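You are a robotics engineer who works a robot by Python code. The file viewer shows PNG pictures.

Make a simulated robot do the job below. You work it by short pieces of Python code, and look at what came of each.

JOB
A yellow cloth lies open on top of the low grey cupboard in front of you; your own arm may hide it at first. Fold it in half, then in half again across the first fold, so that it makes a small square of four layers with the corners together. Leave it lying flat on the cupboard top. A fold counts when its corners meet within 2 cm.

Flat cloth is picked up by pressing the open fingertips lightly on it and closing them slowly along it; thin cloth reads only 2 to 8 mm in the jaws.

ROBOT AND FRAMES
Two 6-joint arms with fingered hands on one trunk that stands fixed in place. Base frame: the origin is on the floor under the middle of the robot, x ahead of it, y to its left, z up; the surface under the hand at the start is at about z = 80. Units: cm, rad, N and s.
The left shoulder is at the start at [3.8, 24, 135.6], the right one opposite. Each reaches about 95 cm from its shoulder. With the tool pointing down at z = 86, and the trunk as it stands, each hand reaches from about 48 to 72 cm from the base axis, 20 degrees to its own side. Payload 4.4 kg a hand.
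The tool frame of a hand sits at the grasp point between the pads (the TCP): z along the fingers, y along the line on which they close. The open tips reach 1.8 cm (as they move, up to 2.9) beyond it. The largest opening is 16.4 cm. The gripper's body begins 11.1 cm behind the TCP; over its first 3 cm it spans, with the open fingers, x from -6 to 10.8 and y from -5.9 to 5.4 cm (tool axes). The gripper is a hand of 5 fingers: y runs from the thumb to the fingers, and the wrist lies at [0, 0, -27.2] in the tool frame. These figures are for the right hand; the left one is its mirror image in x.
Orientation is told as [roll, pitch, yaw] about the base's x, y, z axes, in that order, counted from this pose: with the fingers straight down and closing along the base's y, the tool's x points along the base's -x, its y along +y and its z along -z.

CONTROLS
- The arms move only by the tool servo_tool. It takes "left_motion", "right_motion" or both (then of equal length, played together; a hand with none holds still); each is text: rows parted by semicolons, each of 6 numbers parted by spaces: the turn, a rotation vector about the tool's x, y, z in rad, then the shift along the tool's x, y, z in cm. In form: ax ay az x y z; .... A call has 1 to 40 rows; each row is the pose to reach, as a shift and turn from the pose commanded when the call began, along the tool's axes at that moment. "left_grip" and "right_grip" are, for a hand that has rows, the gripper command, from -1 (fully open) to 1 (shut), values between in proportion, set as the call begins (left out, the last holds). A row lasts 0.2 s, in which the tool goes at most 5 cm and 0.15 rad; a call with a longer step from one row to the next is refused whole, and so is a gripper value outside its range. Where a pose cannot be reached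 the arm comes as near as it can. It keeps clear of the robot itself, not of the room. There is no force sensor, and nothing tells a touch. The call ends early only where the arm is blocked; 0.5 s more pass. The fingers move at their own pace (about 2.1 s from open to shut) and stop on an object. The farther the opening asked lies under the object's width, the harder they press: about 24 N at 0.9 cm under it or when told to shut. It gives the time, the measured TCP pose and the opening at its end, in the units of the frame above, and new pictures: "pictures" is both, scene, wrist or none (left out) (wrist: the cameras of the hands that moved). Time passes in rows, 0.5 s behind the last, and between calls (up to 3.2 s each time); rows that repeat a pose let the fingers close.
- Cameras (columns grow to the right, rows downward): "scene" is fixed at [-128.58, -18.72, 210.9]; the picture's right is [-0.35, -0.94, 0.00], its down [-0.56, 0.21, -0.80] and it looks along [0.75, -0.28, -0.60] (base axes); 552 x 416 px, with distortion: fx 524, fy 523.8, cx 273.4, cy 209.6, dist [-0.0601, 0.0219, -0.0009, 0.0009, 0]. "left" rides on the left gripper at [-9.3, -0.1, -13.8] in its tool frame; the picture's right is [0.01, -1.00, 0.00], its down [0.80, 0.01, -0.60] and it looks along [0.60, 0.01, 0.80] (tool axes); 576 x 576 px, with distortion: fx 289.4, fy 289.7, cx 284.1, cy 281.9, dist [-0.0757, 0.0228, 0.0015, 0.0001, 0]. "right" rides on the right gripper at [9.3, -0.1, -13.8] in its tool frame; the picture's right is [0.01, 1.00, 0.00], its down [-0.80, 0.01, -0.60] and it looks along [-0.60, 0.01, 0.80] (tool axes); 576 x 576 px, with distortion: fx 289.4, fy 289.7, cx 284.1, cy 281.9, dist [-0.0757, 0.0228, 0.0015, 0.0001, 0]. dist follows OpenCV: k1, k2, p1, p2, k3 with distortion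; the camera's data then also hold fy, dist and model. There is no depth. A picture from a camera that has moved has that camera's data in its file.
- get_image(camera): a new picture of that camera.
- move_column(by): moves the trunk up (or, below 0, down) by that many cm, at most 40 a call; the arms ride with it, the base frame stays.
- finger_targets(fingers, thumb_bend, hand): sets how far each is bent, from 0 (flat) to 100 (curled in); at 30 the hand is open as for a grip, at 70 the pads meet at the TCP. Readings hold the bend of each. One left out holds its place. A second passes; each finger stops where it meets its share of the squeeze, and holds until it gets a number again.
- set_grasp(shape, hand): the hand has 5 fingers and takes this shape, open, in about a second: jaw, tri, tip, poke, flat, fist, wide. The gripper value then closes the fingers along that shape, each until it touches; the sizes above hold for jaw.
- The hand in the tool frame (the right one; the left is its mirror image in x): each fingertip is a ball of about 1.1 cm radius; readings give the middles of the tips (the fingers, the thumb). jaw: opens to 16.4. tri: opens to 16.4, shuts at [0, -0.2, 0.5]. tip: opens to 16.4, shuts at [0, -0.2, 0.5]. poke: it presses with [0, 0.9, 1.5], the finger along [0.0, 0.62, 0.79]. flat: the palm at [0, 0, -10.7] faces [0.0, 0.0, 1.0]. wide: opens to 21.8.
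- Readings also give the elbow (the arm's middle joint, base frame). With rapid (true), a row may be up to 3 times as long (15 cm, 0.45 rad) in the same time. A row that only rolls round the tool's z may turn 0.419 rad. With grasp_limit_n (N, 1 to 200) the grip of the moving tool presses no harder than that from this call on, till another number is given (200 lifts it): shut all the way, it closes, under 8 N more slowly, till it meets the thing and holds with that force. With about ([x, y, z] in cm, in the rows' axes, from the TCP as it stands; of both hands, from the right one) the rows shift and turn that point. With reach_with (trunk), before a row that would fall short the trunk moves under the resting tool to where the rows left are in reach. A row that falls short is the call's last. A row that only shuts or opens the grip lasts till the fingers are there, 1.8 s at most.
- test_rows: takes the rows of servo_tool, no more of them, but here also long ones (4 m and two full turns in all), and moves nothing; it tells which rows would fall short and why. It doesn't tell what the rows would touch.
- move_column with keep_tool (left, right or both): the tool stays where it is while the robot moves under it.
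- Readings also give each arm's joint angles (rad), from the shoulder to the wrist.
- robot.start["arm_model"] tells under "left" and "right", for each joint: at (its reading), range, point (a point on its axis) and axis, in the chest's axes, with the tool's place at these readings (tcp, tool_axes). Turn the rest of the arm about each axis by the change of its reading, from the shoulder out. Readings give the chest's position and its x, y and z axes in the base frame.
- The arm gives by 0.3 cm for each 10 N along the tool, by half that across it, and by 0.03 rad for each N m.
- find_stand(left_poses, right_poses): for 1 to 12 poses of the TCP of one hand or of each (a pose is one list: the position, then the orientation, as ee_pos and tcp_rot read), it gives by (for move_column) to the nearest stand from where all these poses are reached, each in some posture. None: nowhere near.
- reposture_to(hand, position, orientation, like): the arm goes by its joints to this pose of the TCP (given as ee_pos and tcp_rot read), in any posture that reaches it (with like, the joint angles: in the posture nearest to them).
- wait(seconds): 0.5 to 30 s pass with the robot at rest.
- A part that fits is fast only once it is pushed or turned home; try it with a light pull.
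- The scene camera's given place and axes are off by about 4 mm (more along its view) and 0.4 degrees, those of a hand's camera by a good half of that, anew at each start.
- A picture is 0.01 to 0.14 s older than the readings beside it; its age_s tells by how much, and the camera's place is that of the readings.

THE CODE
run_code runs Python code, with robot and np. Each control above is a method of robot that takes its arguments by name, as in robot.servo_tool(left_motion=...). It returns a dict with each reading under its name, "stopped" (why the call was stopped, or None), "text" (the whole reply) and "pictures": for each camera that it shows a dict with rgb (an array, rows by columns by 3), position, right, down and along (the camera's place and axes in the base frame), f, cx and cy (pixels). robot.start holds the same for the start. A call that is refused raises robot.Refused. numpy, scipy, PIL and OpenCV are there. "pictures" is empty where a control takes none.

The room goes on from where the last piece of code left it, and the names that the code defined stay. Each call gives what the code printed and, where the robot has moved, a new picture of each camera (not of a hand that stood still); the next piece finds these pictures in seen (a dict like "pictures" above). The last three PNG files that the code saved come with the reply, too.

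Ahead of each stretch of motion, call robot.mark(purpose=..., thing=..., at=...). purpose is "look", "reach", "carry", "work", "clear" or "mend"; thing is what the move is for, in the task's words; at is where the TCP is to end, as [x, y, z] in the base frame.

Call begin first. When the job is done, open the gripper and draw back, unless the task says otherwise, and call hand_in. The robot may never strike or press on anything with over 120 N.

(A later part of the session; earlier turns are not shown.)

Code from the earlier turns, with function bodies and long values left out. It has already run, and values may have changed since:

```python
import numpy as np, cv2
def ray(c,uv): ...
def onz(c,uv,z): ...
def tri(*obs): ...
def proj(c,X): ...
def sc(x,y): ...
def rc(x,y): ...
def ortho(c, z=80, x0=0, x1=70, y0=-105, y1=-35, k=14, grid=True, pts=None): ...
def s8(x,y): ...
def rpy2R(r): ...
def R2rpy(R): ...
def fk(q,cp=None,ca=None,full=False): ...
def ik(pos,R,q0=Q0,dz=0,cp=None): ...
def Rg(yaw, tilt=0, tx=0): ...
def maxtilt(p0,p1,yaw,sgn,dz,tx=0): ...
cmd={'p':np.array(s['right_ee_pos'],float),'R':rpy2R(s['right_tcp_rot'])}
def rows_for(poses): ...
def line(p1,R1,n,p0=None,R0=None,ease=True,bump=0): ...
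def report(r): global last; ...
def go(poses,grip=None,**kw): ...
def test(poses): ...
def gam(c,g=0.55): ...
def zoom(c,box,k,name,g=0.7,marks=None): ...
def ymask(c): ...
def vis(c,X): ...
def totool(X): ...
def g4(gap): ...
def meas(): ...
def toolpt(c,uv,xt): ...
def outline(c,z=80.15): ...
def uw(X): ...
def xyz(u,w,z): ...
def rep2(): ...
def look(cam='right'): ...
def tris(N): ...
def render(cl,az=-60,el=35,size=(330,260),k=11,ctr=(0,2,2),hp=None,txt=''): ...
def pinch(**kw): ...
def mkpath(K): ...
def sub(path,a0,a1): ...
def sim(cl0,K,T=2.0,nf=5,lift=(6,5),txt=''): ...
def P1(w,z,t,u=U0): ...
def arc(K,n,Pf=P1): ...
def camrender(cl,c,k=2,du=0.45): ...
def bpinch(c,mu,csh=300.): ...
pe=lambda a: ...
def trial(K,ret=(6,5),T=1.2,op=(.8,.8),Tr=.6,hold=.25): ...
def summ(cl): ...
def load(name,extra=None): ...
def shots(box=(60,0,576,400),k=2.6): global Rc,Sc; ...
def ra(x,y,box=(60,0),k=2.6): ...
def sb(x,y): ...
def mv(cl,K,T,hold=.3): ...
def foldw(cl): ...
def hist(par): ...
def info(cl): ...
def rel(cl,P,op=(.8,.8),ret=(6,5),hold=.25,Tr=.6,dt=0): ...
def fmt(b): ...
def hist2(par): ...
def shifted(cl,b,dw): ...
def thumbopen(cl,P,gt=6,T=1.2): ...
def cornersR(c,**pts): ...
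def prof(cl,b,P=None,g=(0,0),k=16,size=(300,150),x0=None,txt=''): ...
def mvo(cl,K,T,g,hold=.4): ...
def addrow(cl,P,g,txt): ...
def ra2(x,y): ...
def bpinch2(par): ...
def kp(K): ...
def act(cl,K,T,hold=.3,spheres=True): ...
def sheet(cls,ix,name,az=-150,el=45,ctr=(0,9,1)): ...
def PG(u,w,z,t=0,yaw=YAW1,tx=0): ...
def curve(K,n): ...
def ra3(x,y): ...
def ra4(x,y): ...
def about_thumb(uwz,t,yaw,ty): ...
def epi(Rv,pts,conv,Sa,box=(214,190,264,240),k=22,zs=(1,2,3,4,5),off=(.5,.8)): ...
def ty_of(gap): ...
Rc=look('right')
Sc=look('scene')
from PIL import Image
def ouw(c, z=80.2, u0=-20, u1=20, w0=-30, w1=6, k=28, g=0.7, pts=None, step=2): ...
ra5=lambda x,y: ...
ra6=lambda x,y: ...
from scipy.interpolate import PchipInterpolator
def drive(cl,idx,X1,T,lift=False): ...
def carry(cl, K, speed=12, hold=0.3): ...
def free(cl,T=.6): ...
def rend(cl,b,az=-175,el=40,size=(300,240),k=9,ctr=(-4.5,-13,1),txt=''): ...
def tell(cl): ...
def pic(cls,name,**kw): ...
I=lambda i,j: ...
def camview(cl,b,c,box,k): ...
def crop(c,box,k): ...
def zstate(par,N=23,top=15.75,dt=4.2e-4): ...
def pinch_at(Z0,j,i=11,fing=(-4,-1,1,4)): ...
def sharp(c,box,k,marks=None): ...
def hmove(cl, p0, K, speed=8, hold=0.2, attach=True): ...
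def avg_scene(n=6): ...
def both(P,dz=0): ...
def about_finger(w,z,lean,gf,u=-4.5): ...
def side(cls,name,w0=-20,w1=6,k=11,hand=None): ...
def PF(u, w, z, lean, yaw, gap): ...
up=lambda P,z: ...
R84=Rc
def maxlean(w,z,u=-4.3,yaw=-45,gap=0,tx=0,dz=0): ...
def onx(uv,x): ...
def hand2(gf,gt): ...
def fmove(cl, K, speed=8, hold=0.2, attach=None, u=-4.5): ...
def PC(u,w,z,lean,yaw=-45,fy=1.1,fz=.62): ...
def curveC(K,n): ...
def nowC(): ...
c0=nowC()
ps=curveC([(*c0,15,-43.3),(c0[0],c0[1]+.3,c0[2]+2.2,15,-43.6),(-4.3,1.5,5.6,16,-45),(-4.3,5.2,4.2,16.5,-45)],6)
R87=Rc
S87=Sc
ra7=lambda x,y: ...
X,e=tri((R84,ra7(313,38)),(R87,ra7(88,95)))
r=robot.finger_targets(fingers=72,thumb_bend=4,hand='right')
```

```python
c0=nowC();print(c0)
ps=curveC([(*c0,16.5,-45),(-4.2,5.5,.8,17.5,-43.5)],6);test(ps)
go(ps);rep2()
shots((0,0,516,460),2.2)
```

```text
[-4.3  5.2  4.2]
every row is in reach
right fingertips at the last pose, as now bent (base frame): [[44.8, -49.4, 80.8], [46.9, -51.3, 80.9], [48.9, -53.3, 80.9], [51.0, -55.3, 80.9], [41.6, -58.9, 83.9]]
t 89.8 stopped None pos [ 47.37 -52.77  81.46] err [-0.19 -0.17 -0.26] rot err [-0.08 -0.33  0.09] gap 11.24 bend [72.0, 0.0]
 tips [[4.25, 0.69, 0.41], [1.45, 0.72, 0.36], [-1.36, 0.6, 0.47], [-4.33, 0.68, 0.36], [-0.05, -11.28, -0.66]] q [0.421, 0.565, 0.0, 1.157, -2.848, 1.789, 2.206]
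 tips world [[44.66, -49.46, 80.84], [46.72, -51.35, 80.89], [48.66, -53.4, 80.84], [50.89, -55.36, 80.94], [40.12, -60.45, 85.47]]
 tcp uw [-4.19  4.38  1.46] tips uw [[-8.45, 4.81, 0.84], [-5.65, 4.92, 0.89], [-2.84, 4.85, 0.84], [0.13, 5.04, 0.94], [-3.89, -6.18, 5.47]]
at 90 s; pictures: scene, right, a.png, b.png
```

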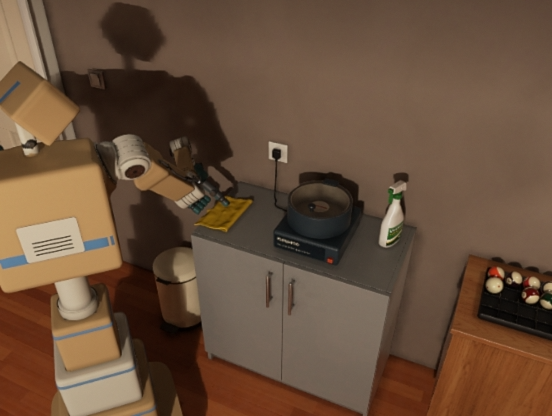

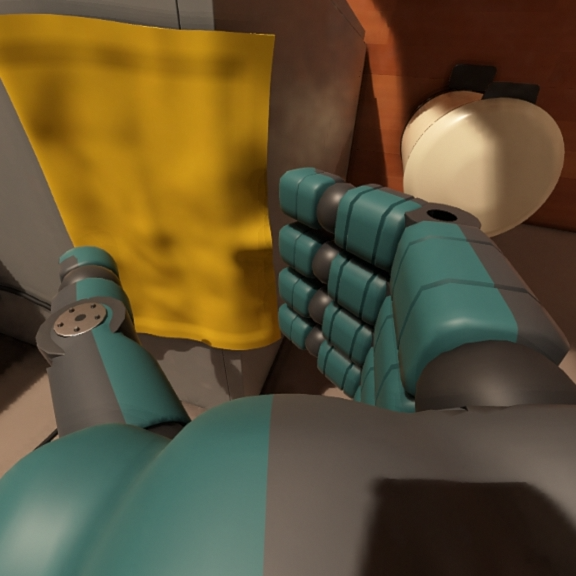

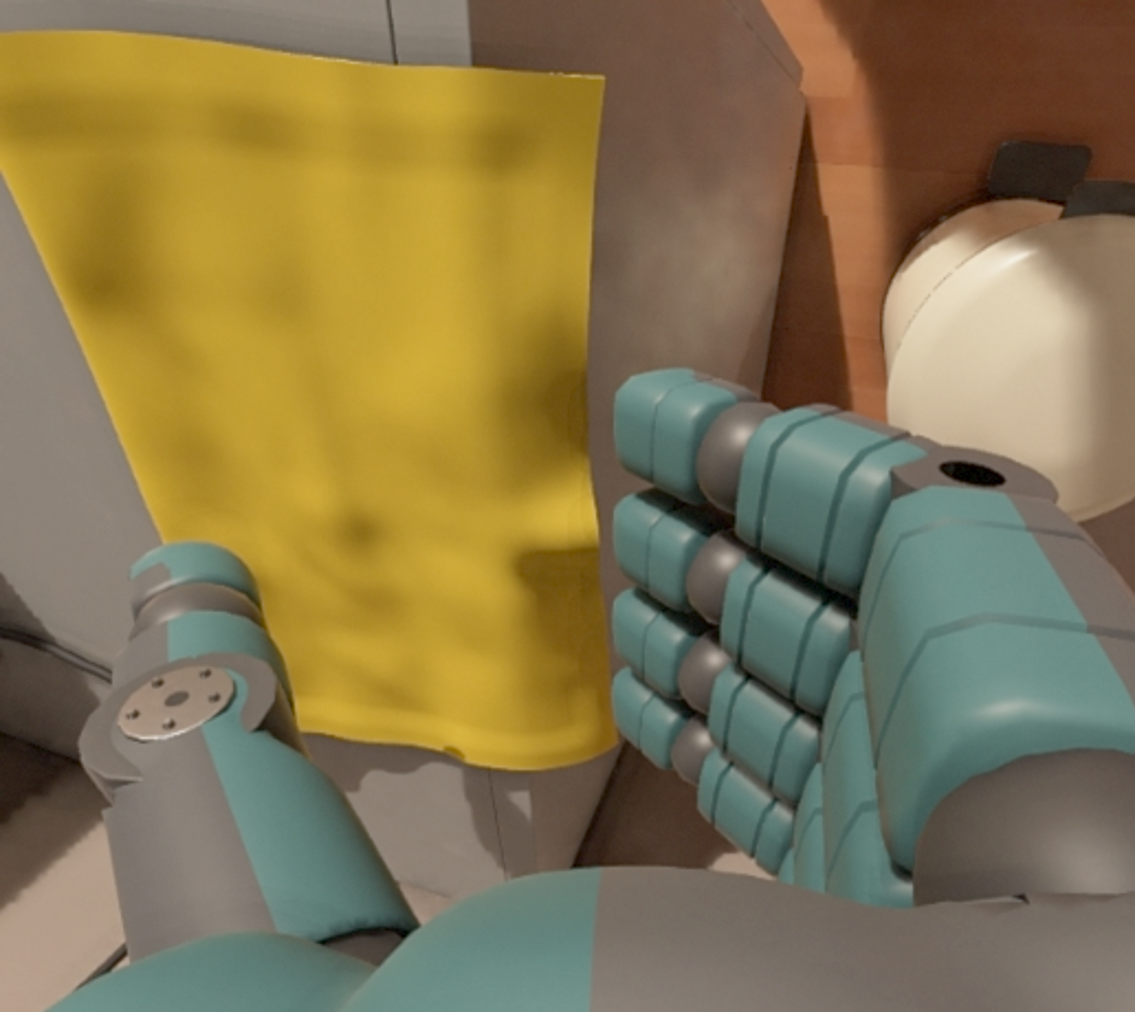

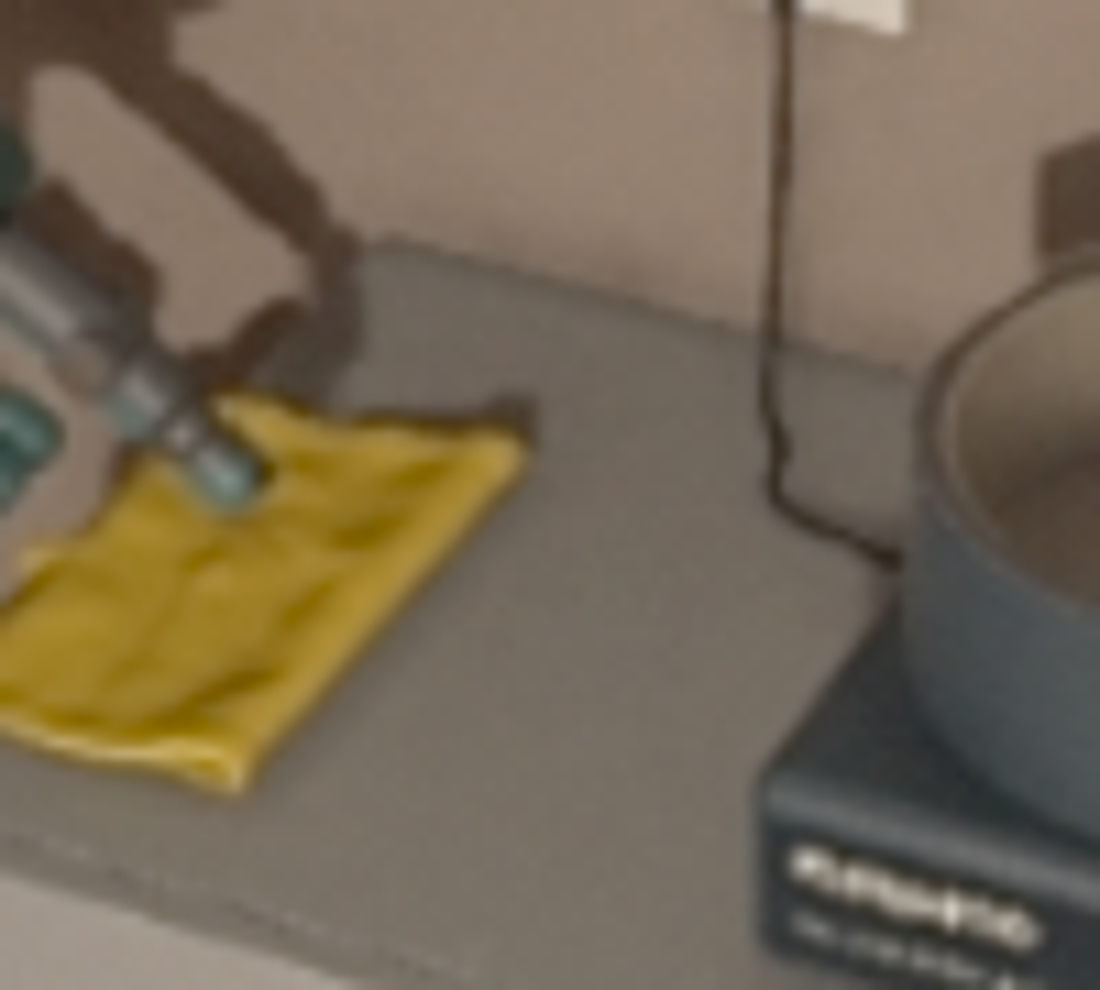

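```python
R90=Rc;qn=np.array(last['right_joint angles'])
X,e=tri((R87,ra7(636,505)),(S87,(185+330/15-.5,180+460/15-.5)));print('wrinkle',uw(X).round(2),e)
X,e=tri((R87,ra7(636,505)),(R90,ra7(600,548)));print('wrinkle',uw(X).round(2),e)
p,R=meas();q_,e_=ik(p,R,qn);print('model bias',(q_-qn).round(3))
for tx in (-8,0,8):
    print(tx,[maxlean(w,z,tx=tx) for w,z in [(5.3,-2.8),(1.9,-2.6),(1.6,0),(.6,1.3)]])
print('edge seen',[uw(onz(c,ra7(*a),80.05)).round(2).tolist() for c,a in [(R90,(470,40)),(R90,(533,860)),(R87,(533,60)),(R87,(573,850))]])
```

```text
wrinkle [-3.96  2.83 -1.27] [0.12, 0.12]
wrinkle [-4.38  3.07 -0.2 ] [0.02, 0.02]
model bias [ 0.03 -0.01  0.   -0.06 -0.01 -0.02 -0.02]
-8 [(11, 'q5'), (13, 'q5'), (15, 'q5'), (16, 'q5')]
0 [(15, 'q5'), (17, 'q5'), (19, 'q5'), (20, 'q5')]
8 [(18, 'q5'), (20, 'q5'), (21, 'q5'), (22, 'q5')]
edge seen [[-15.45, 0.39, 0.05], [12.62, 0.05, 0.05], [-15.8, 0.37, 0.05], [16.06, 0.09, 0.05]]
at 90 s; pictures: none, as the robot has not moved
```

```python
FY,FZ=.68,.40
def PC(u,w,z,lean,yaw=-45,tx=0):
    R=Rg(yaw,-lean,tx);return (xyz(u,w,z)-R@np.array([0,FY,FZ]),R)
def nowC(): return uw(cmd['p']+cmd['R']@np.array([0,FY,FZ]))
th=lambda P:uw(P[0]+P[1]@np.array([0,-11.28,-.66])).round(2)
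c0=nowC();print(c0)
P1=PC(-3.4,5.45,-2.65,18,-44,6);P2=PC(-3.4,4.1,-2.65,18,-44,6);P3=PC(-3.8,4.05,-2.2,20.3,-44,6)
print(th(P1),th(P2),th(P3))
ps=line(P1[0]+np.array([0,0,.7]),P1[1],3)+[up(P1,.15),P1]+line(*P2,3,p0=P1[0],R0=P1[1])+[P2]+line(*P3,2,p0=P2[0],R0=P2[1])
test(ps)
```

```text
[-4.19  5.17  1.14]
[-3.1  -5.6   2.05] [-3.1  -6.95  2.05] [-3.5  -6.8   2.94]
every row is in reach
right fingertips at the last pose, as now bent (base frame): [[44.4, -50.3, 77.9], [46.4, -52.4, 77.7], [48.3, -54.4, 77.4], [50.4, -56.5, 77.1], [39.9, -61.3, 82.7]]
at 90 s; pictures: scene
```

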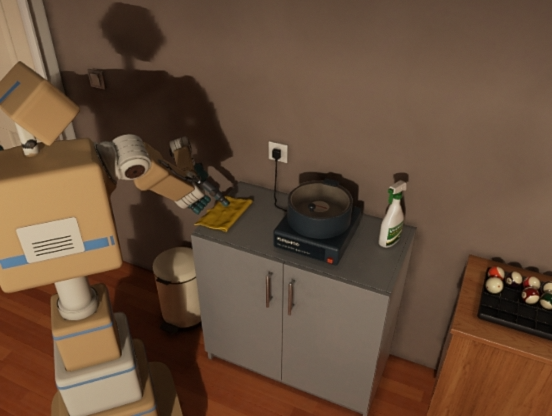

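```python
robot.mark(purpose='mend',thing='yellow cloth',at=P2[0].round(1).tolist())
ps=line(P1[0]+np.array([0,0,.7]),P1[1],3)+[up(P1,.1),P1]+line(*P2,3,p0=P1[0],R0=P1[1])
go(ps);rep2()
shots((0,0,516,460),2.2)
Image.fromarray(ouw(Rc,80.3,u0=-19,u1=11,w0=-20,w1=8,k=36)).save('c.png')
Image.fromarray(sharp(Sc,(185,180,260,240),15)).save('b.png')
```

```text
t 92.3 stopped None pos [ 47.31 -53.92  77.66] err [-0.08  0.02 -0.28] rot err [-0.21 -0.37  0.09] gap 11.69 bend [72.0, 0.0]
 tips [[4.25, 0.69, 0.41], [1.45, 0.72, 0.36], [-1.36, 0.6, 0.47], [-4.33, 0.68, 0.36], [0.03, -11.7, -0.97]] q [0.545, 0.557, 0.0, 0.808, -2.834, 1.669, 2.133]
 tips world [[44.7, -50.47, 77.46], [46.68, -52.45, 77.23], [48.52, -54.55, 76.9], [50.66, -56.6, 76.71], [39.81, -61.75, 82.16]]
 tcp uw [-3.42  3.53 -2.34] tips uw [[-7.7, 4.12, -2.54], [-4.91, 4.12, -2.77], [-2.12, 3.94, -3.1], [0.85, 4.0, -3.29], [-3.19, -7.31, 2.16]]
at 92 s; pictures: scene, right, a.png, c.png, b.png
```

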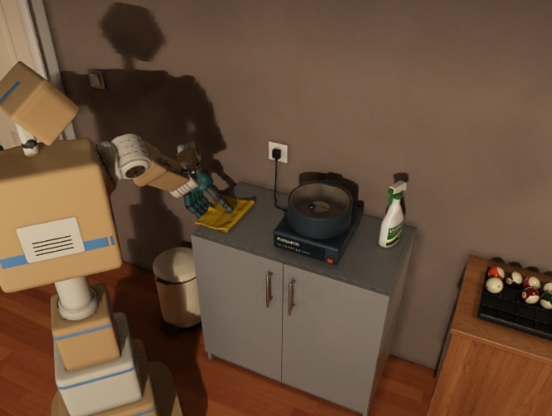

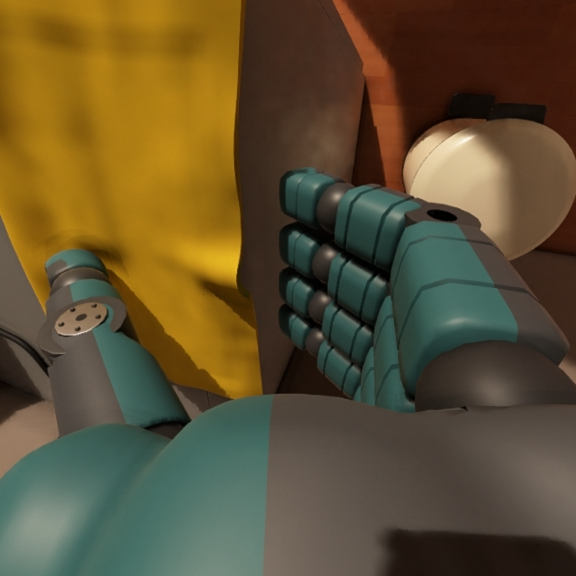

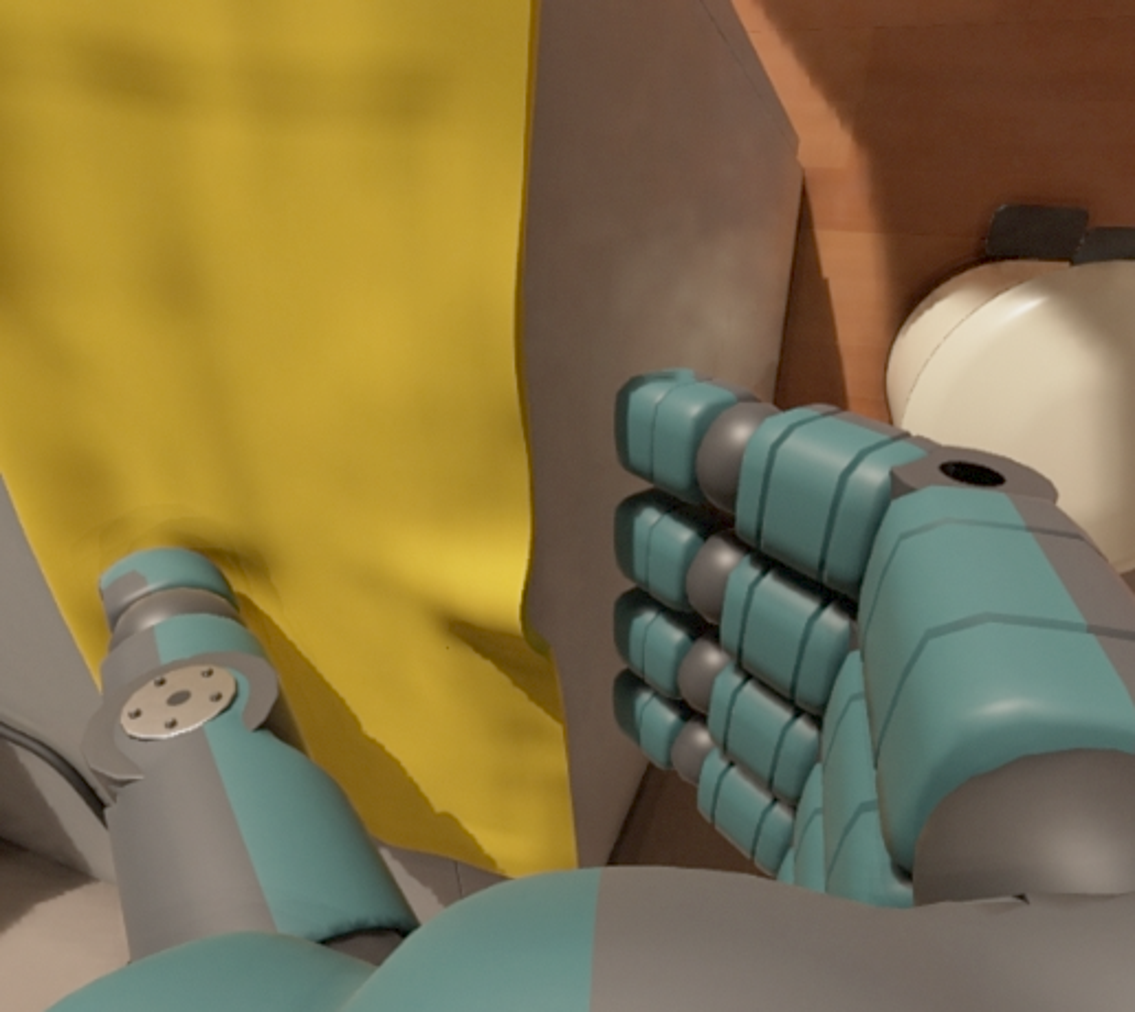

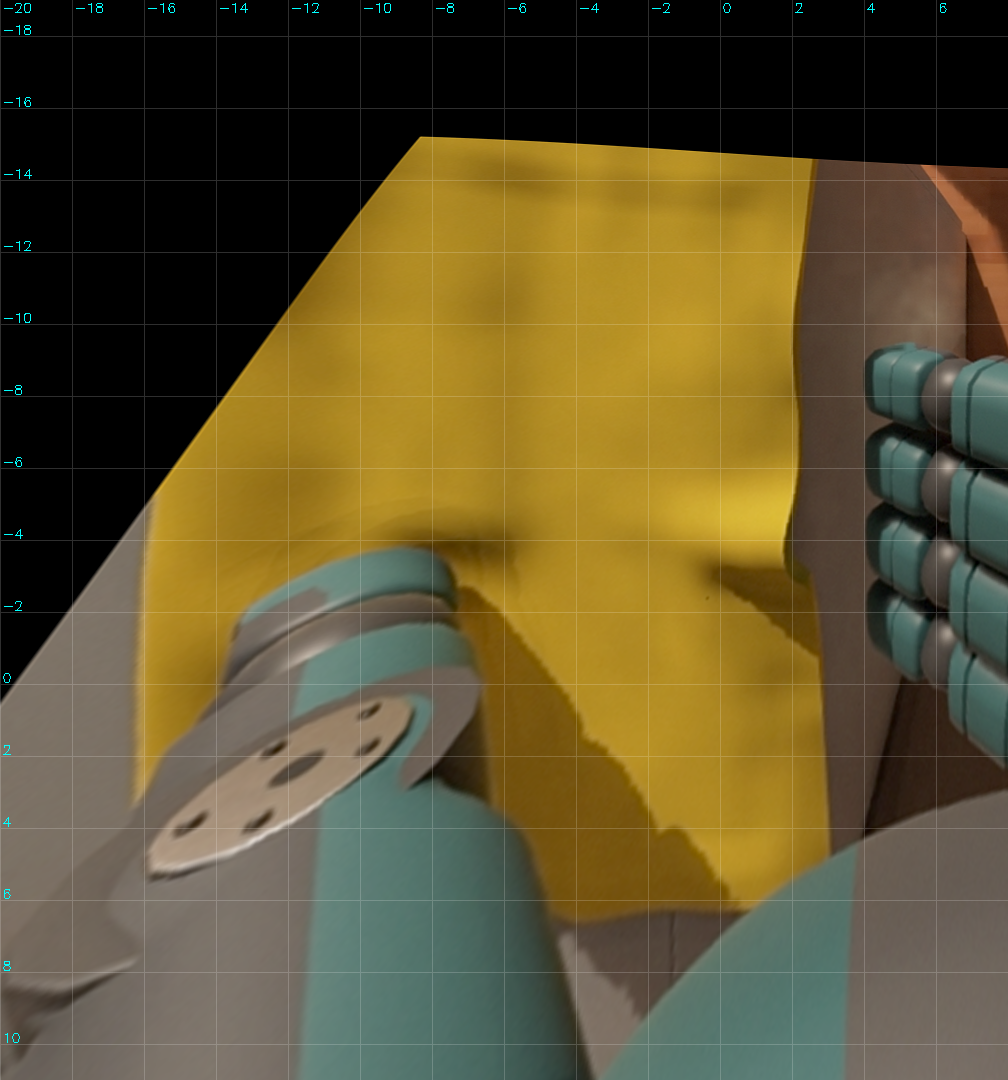

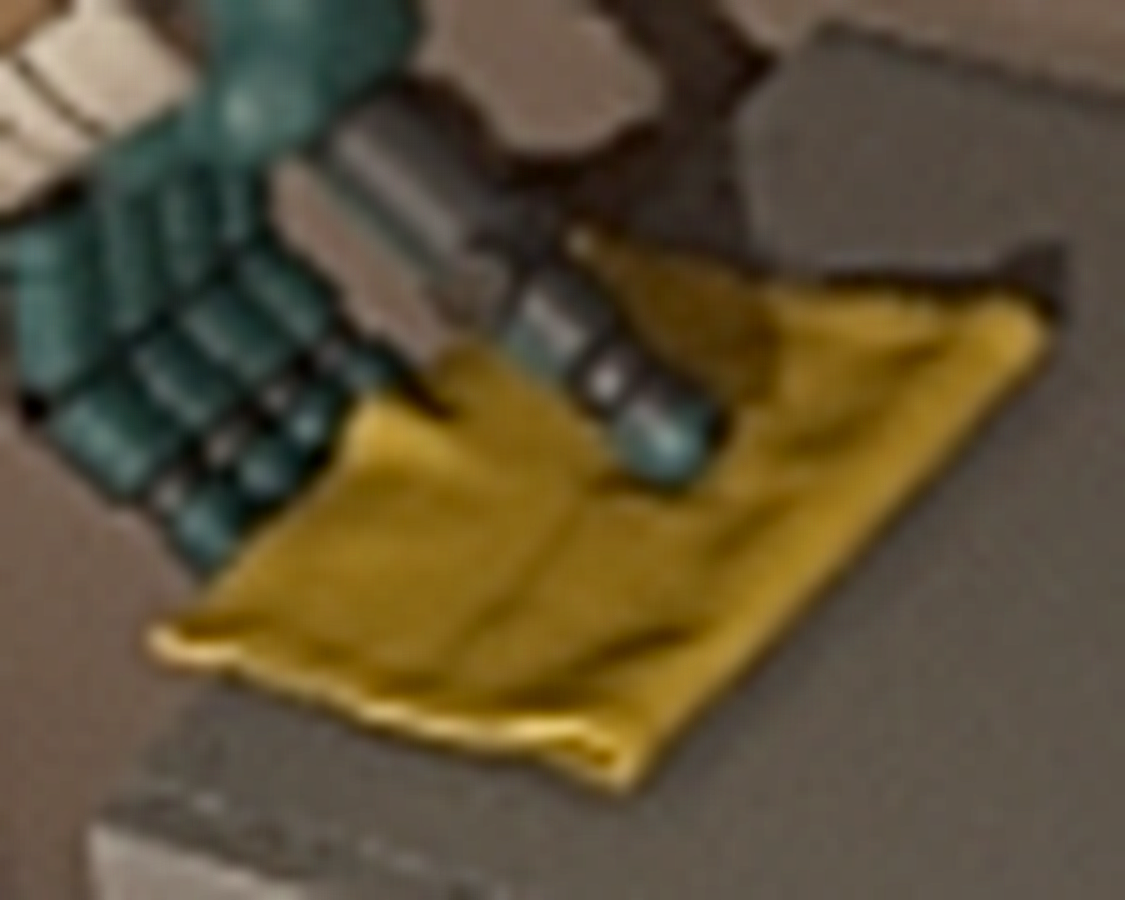

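```python
K=[(-3.4,4.1,-2.65,18,-44,6),(-3.7,3.9,-2.15,20.3,-44,6),(-4.15,2.3,-2.1,20.5,-44,6),(-4.2,1.85,-1.6,20.5,-44,5.5),(-4.2,1.85,-.2,20.5,-44,4),(-4.2,1.55,1.0,20.5,-44,2.5),(-4.2,.95,1.7,20,-44,1)]
ps=curveC(K,11);print([th(P)[1:].tolist() for P in ps]);test(ps)
```

```text
[[-6.88, 2.65], [-7.01, 3.0], [-7.63, 3.04], [-8.45, 3.07], [-8.98, 3.57], [-8.98, 4.3], [-8.98, 5.05], [-9.11, 5.74], [-9.33, 6.28], [-9.63, 6.6], [-9.92, 6.79]]
every row is in reach
right fingertips at the last pose, as now bent (base frame): [[41.8, -52.3, 81.5], [43.9, -54.3, 81.4], [45.9, -56.3, 81.4], [48.0, -58.3, 81.4], [37.1, -63.3, 87.0]]
at 92 s; pictures: scene
```

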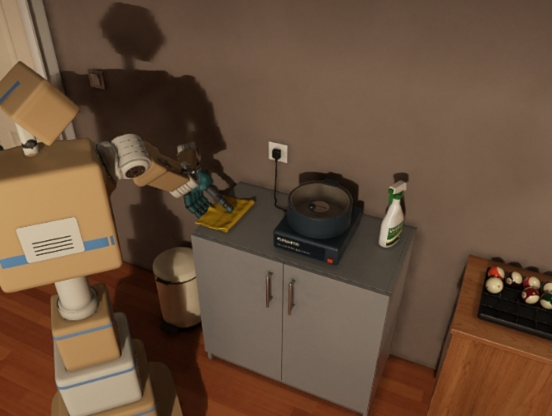

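```python
robot.mark(purpose='reach',thing='yellow cloth',at=ps[-1][0].round(1).tolist())
go(ps);rep2()
shots((0,0,516,460),2.2)
Image.fromarray(sharp(Sc,(185,180,260,240),15)).save('b.png')
```

```text
t 95.1 stopped None pos [ 44.44 -55.62  81.99] err [-0.15 -0.06 -0.32] rot err [ 0.11 -0.29 -0.07] gap 11.69 bend [72.0, 0.0]
 tips [[4.25, 0.69, 0.41], [1.45, 0.72, 0.36], [-1.36, 0.6, 0.47], [-4.33, 0.68, 0.36], [0.03, -11.7, -0.97]] q [0.379, 0.62, 0.0, 1.183, -2.824, 1.824, 2.19]
 tips world [[41.74, -52.29, 81.42], [43.78, -54.21, 81.42], [45.69, -56.27, 81.33], [47.9, -58.26, 81.37], [37.04, -63.28, 86.92]]
 tcp uw [-4.25  0.3   1.99] tips uw [[-8.51, 0.74, 1.42], [-5.71, 0.83, 1.42], [-2.9, 0.72, 1.33], [0.07, 0.87, 1.37], [-4.06, -10.35, 6.92]]
at 95 s; pictures: scene, right, a.png, b.png
```

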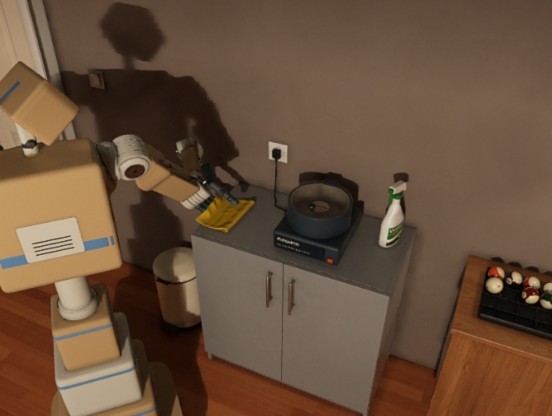

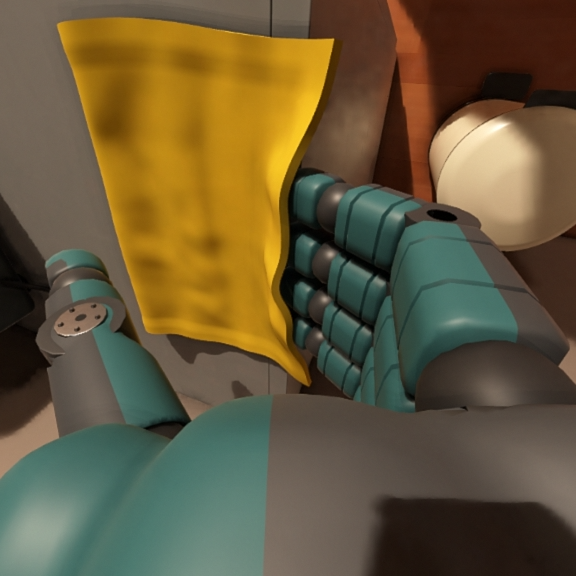

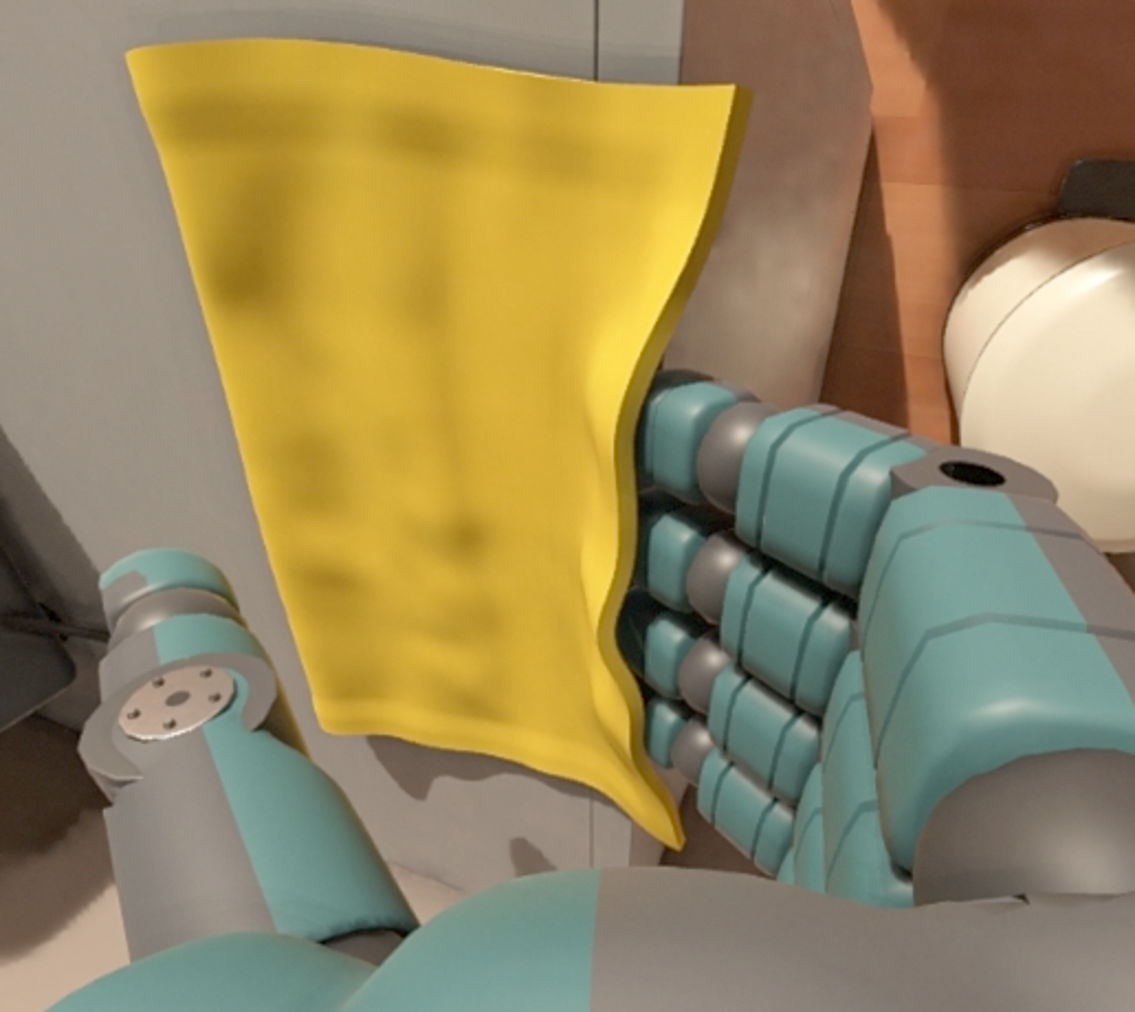

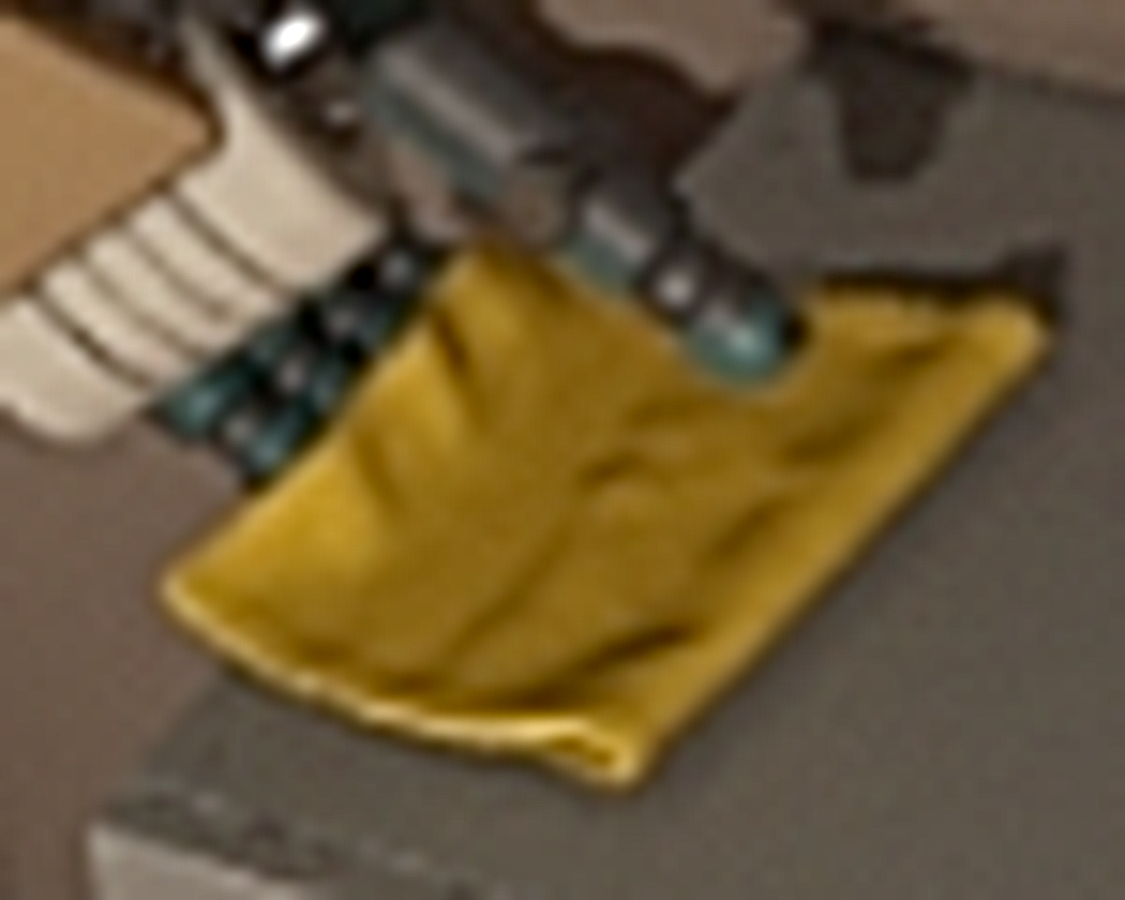

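```python
import inspect
shots()
Image.fromarray(gam(Sc,.8)).resize((1104,832),Image.BICUBIC).save('c.png')
print(np.round(nowC(),2))
```

```text
[-4.2   0.95  1.7 ]
at 95 s; pictures: a.png, b.png, c.png
```

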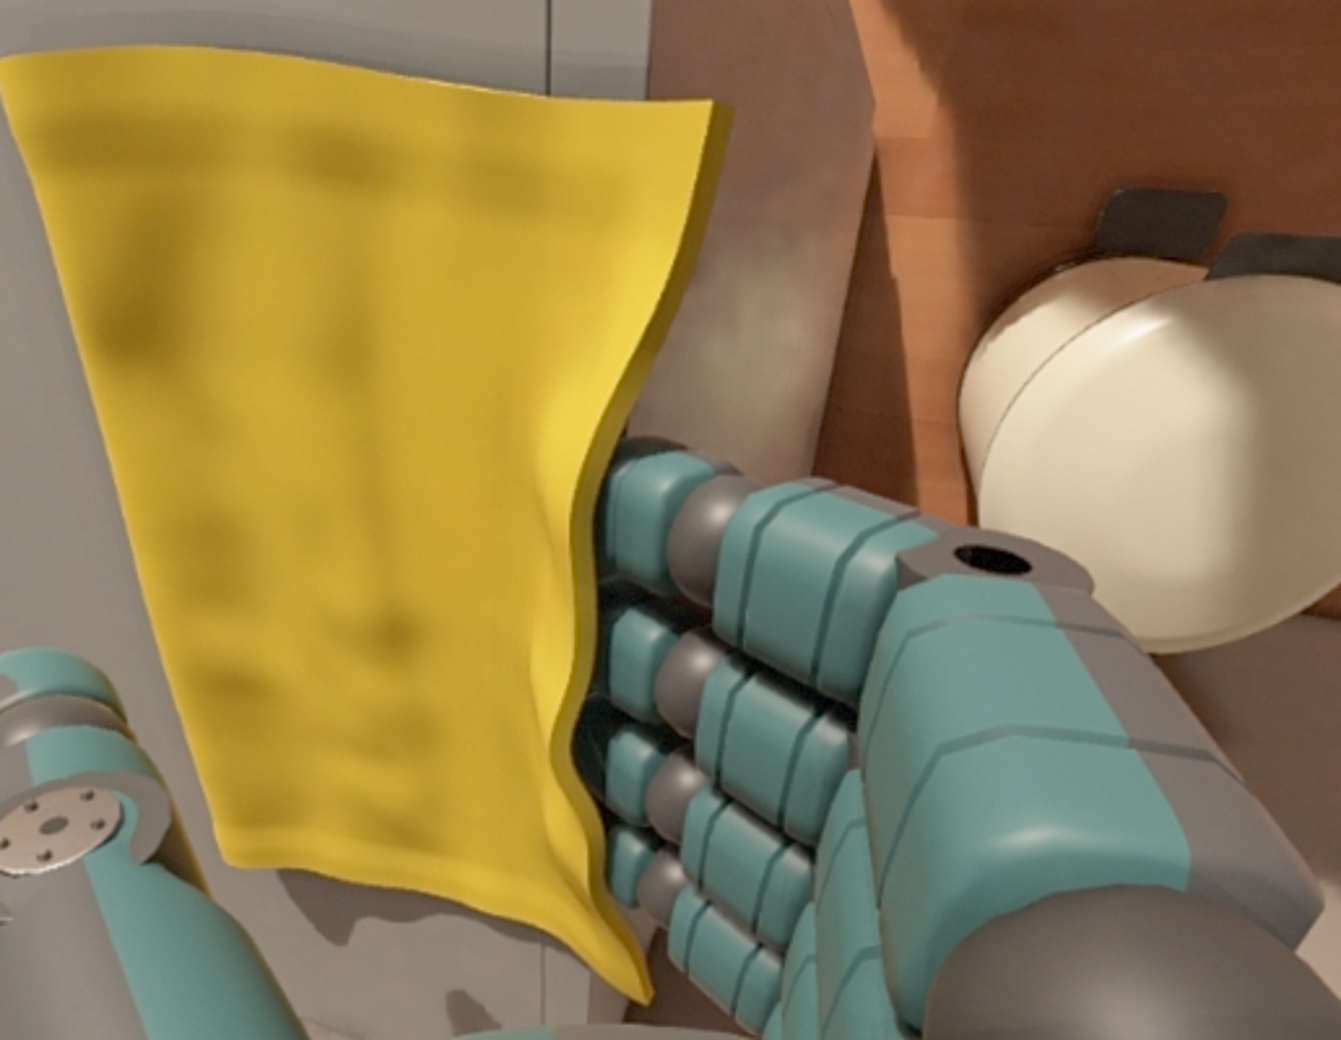

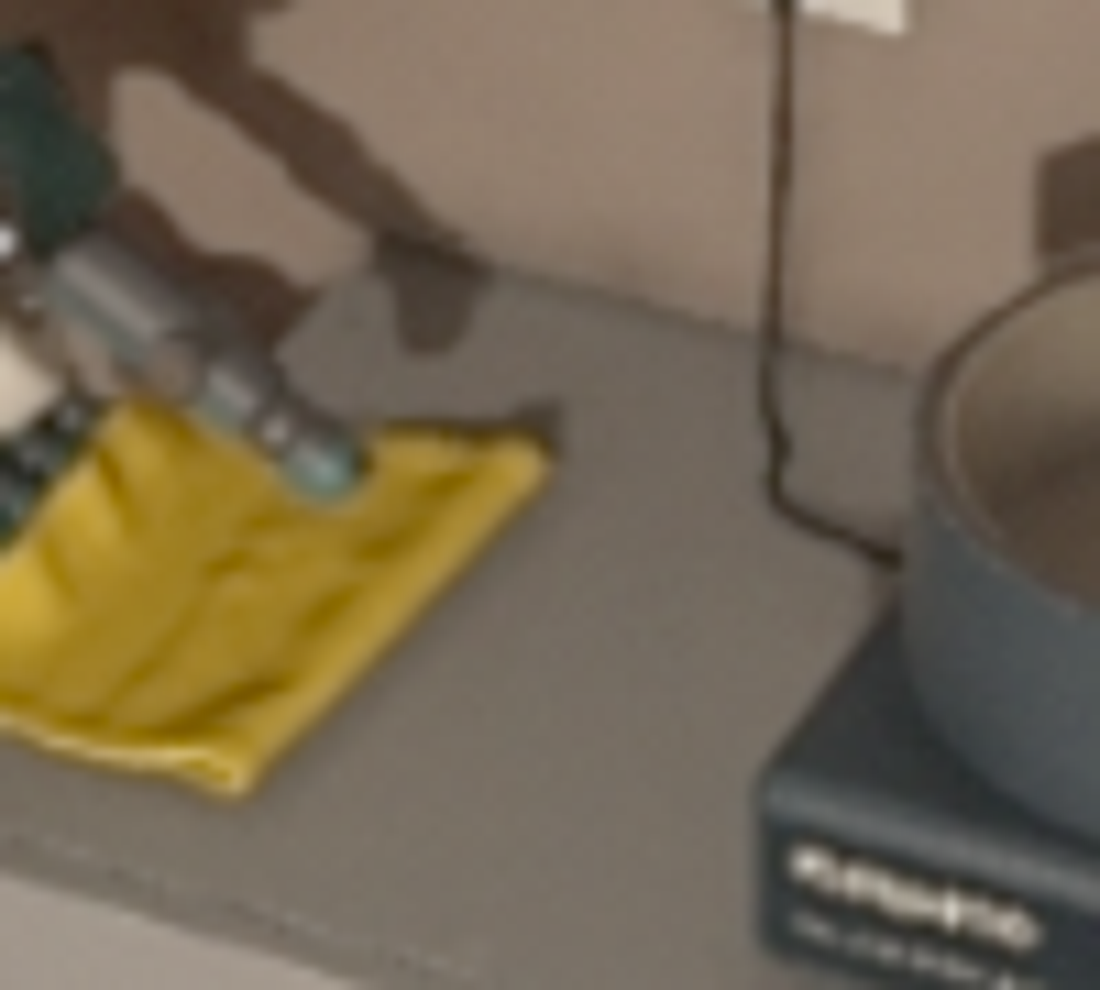

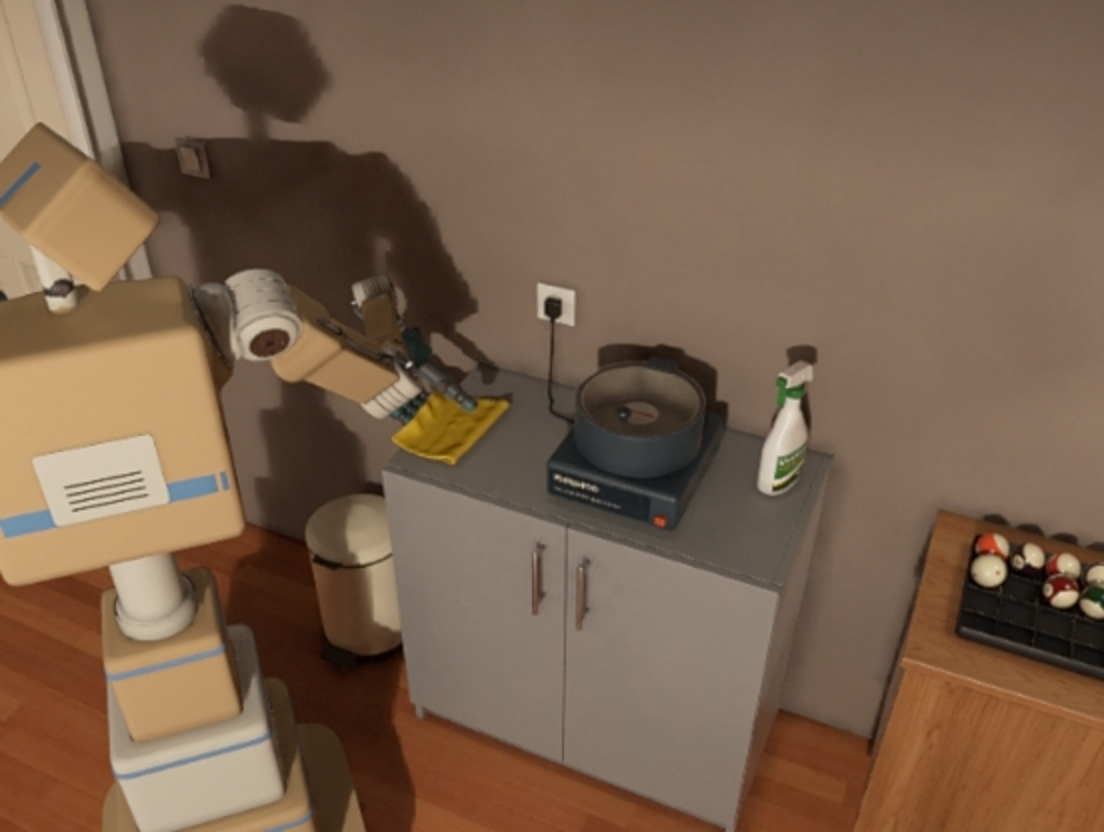

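```python
p,R=meas()
tips=np.array(last['right_fingertips'])@R.T+p
print([np.round(uw(t),2) for t in tips])
for px in [(590,500),(585,620),(562,740),(597,860),(640,380),(722,103),(650,998)]:
    uv=(px[0]/2.6+60-.5,px[1]/2.6-.5)
    print(px,[tuple(np.round(uw(onz(Rc,uv,80+z))[:2],2)) for z in (1,2,2.5,3,3.5)])
m=[uw(t) for t in tips[:4]]
im=sharp(Sc,(185,185,260,240),15,[(x,'') for x in m]+[((-4.2,0,z),str(z)) for z in (2,3,4)])
Image.fromarray(im).save('b.png')
zoom(Rc,(230,150,370,370),5,'a.png',.5,marks=proj(Rc,tips[:4]))
```

```text
[array([-8.51,  0.74,  1.42]), array([-5.71,  0.83,  1.42]), array([-2.9 ,  0.72,  1.33]), array([0.07, 0.87, 1.37]), array([ -4.06, -10.35,   6.92])]
(590, 500) [(np.float64(-8.39), np.float64(-0.19)), (np.float64(-8.75), np.float64(0.15)), (np.float64(-8.93), np.float64(0.32)), (np.float64(-9.11), np.float64(0.5)), (np.float64(-9.3), np.float64(0.67))]
(585, 620) [(np.float64(-5.64), np.float64(-0.22)), (np.float64(-6.2), np.float64(0.13)), (np.float64(-6.47), np.float64(0.3)), (np.float64(-6.75), np.float64(0.48)), (np.float64(-7.03), np.float64(0.65))]
(562, 740) [(np.float64(-2.14), np.float64(-0.73)), (np.float64(-2.94), np.float64(-0.34)), (np.float64(-3.34), np.float64(-0.15)), (np.float64(-3.74), np.float64(0.04)), (np.float64(-4.14), np.float64(0.23))]
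(597, 860) [(np.float64(1.75), np.float64(0.37)), (np.float64(0.67), np.float64(0.68)), (np.float64(0.14), np.float64(0.83)), (np.float64(-0.4), np.float64(0.98)), (np.float64(-0.94), np.float64(1.14))]
(640, 380) [(np.float64(-10.78), np.float64(0.7)), (np.float64(-10.97), np.float64(0.98)), (np.float64(-11.07), np.float64(1.12)), (np.float64(-11.17), np.float64(1.26)), (np.float64(-11.27), np.float64(1.4))]
(722, 103) [(np.float64(-14.89), np.float64(1.7)), (np.float64(-14.79), np.float64(1.92)), (np.float64(-14.75), np.float64(2.02)), (np.float64(-14.7), np.float64(2.13)), (np.float64(-14.65), np.float64(2.23))]
(650, 998) [(np.float64(7.25), np.float64(2.39)), (np.float64(5.78), np.float64(2.56)), (np.float64(5.05), np.float64(2.64)), (np.float64(4.32), np.float64(2.72)), (np.float64(3.59), np.float64(2.8))]
at 95 s; pictures: b.png, a.png
```

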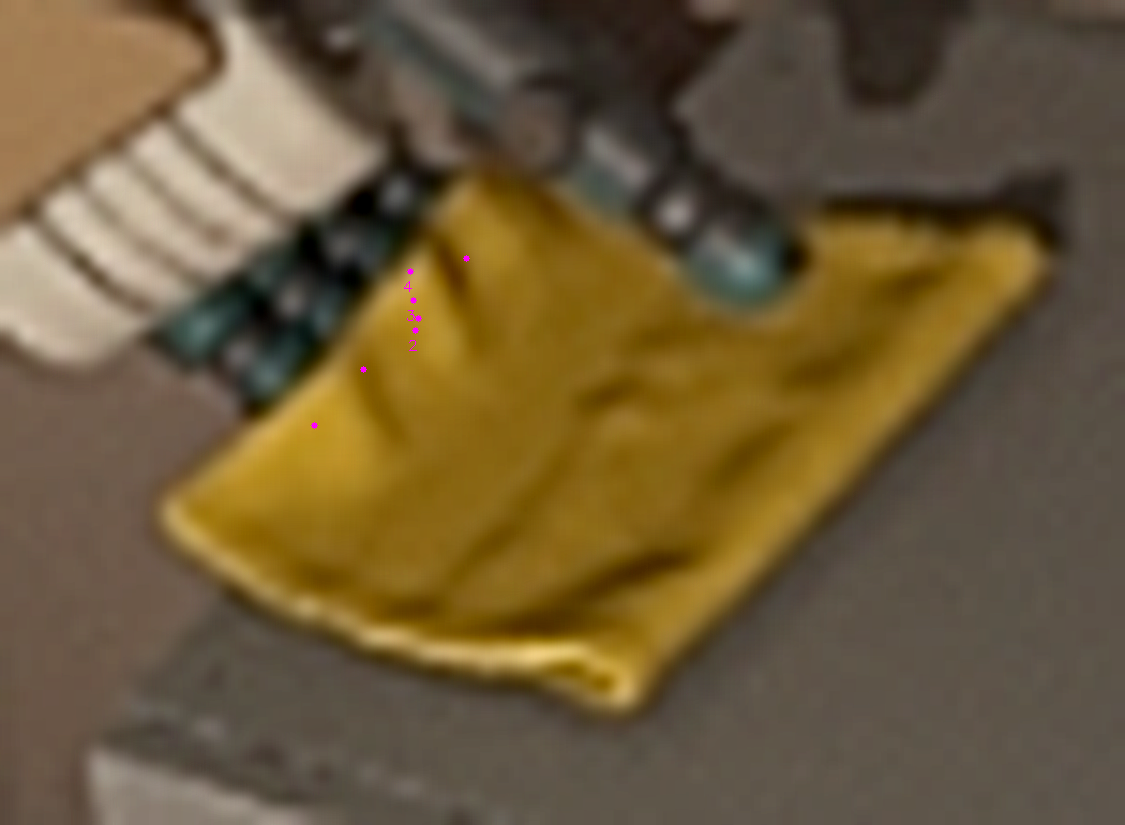

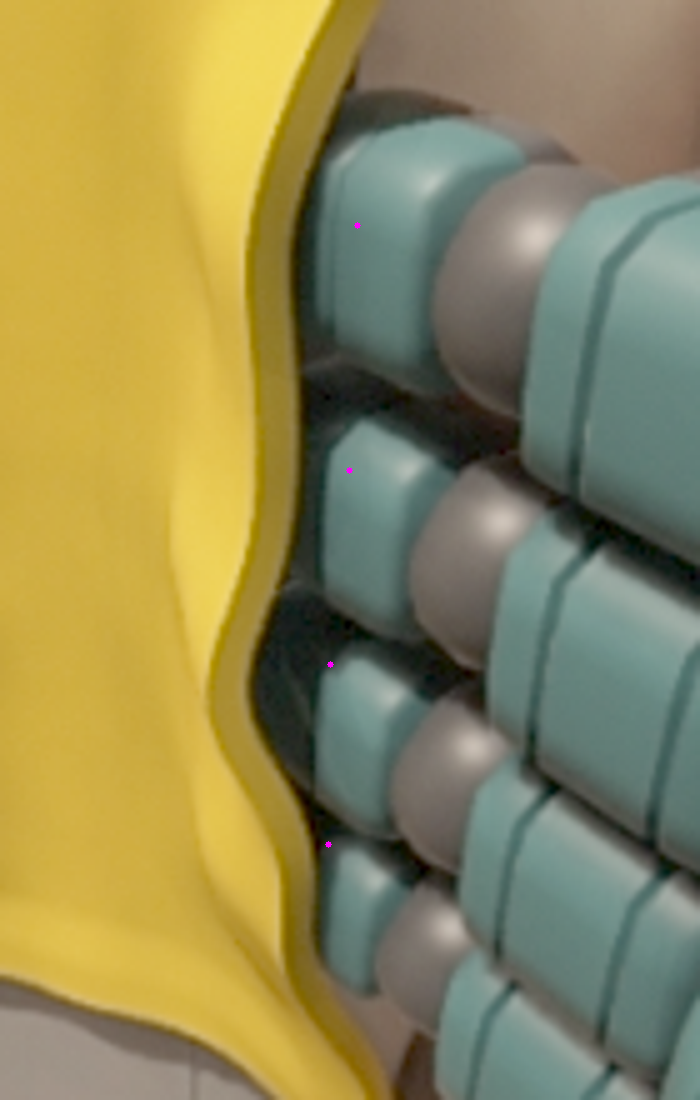

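```python
robot.mark(purpose='reach',thing='yellow cloth',at=np.round(cmd['p'],1).tolist())
r=robot.finger_targets(thumb_bend=76,hand='right');report(r)
for i in range(6):
    g0=r['right_finger_gap']
    if g0<0.7: break
    r=robot.finger_targets(thumb_bend=76,hand='right');report(r)
    if abs(g0-r['right_finger_gap'])<.1: break
shots()
```

```text
t 97.1 stopped None pos [ 44.48 -55.77  82.17] err [-0.11 -0.21 -0.14] rot err [ 0.11 -0.29 -0.07] gap 6.55 bend [72.0, 31.0]
 tips [[4.25, 0.69, 0.41], [1.45, 0.72, 0.36], [-1.36, 0.6, 0.47], [-4.33, 0.68, 0.36], [0.01, -6.0, 1.45]] q [0.38, 0.62, 0.0, 1.178, -2.824, 1.82, 2.189]
 tips world [[41.78, -52.44, 81.6], [43.82, -54.36, 81.6], [45.73, -56.42, 81.51], [47.94, -58.41, 81.55], [40.21, -60.17, 82.87]]
t 98.4 stopped None pos [ 44.47 -55.78  82.19] err [-0.12 -0.22 -0.12] rot err [ 0.11 -0.29 -0.07] gap 4.24 bend [72.0, 70.0]
 tips [[4.25, 0.69, 0.41], [1.45, 0.72, 0.36], [-1.36, 0.6, 0.47], [-4.33, 0.68, 0.36], [0.02, -3.07, 1.34]] q [0.38, 0.62, 0.0, 1.178, -2.826, 1.822, 2.189]
 tips world [[41.77, -52.45, 81.62], [43.81, -54.37, 81.62], [45.72, -56.43, 81.53], [47.93, -58.42, 81.57], [42.12, -58.16, 81.99]]
t 99.8 stopped None pos [ 44.49 -55.76  82.19] err [-0.1  -0.2  -0.12] rot err [ 0.11 -0.29 -0.07] gap 3.39 bend [72.0, 70.0]
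 tips [[4.25, 0.69, 0.41], [1.45, 0.72, 0.36], [-1.36, 0.6, 0.47], [-4.33, 0.68, 0.36], [0.04, -1.65, 0.71]] q [0.38, 0.62, 0.0, 1.178, -2.824, 1.82, 2.189]
 tips world [[41.79, -52.43, 81.62], [43.83, -54.35, 81.62], [45.74, -56.41, 81.53], [47.95, -58.4, 81.57], [43.21, -57.02, 82.09]]
t 100.8 stopped None pos [ 44.47 -55.77  82.19] err [-0.12 -0.21 -0.12] rot err [ 0.11 -0.29 -0.07] gap 3.37 bend [72.0, 70.0]
 tips [[4.25, 0.69, 0.41], [1.45, 0.72, 0.36], [-1.39, 0.78, 0.38], [-4.33, 0.68, 0.36], [-0.03, -1.56, 0.58]] q [0.38, 0.62, 0.0, 1.178, -2.824, 1.82, 2.189]
 tips world [[41.77, -52.44, 81.62], [43.81, -54.36, 81.62], [45.88, -56.3, 81.55], [47.93, -58.41, 81.57], [43.33, -56.98, 82.18]]
at 101 s; pictures: scene, right, a.png, b.png
```

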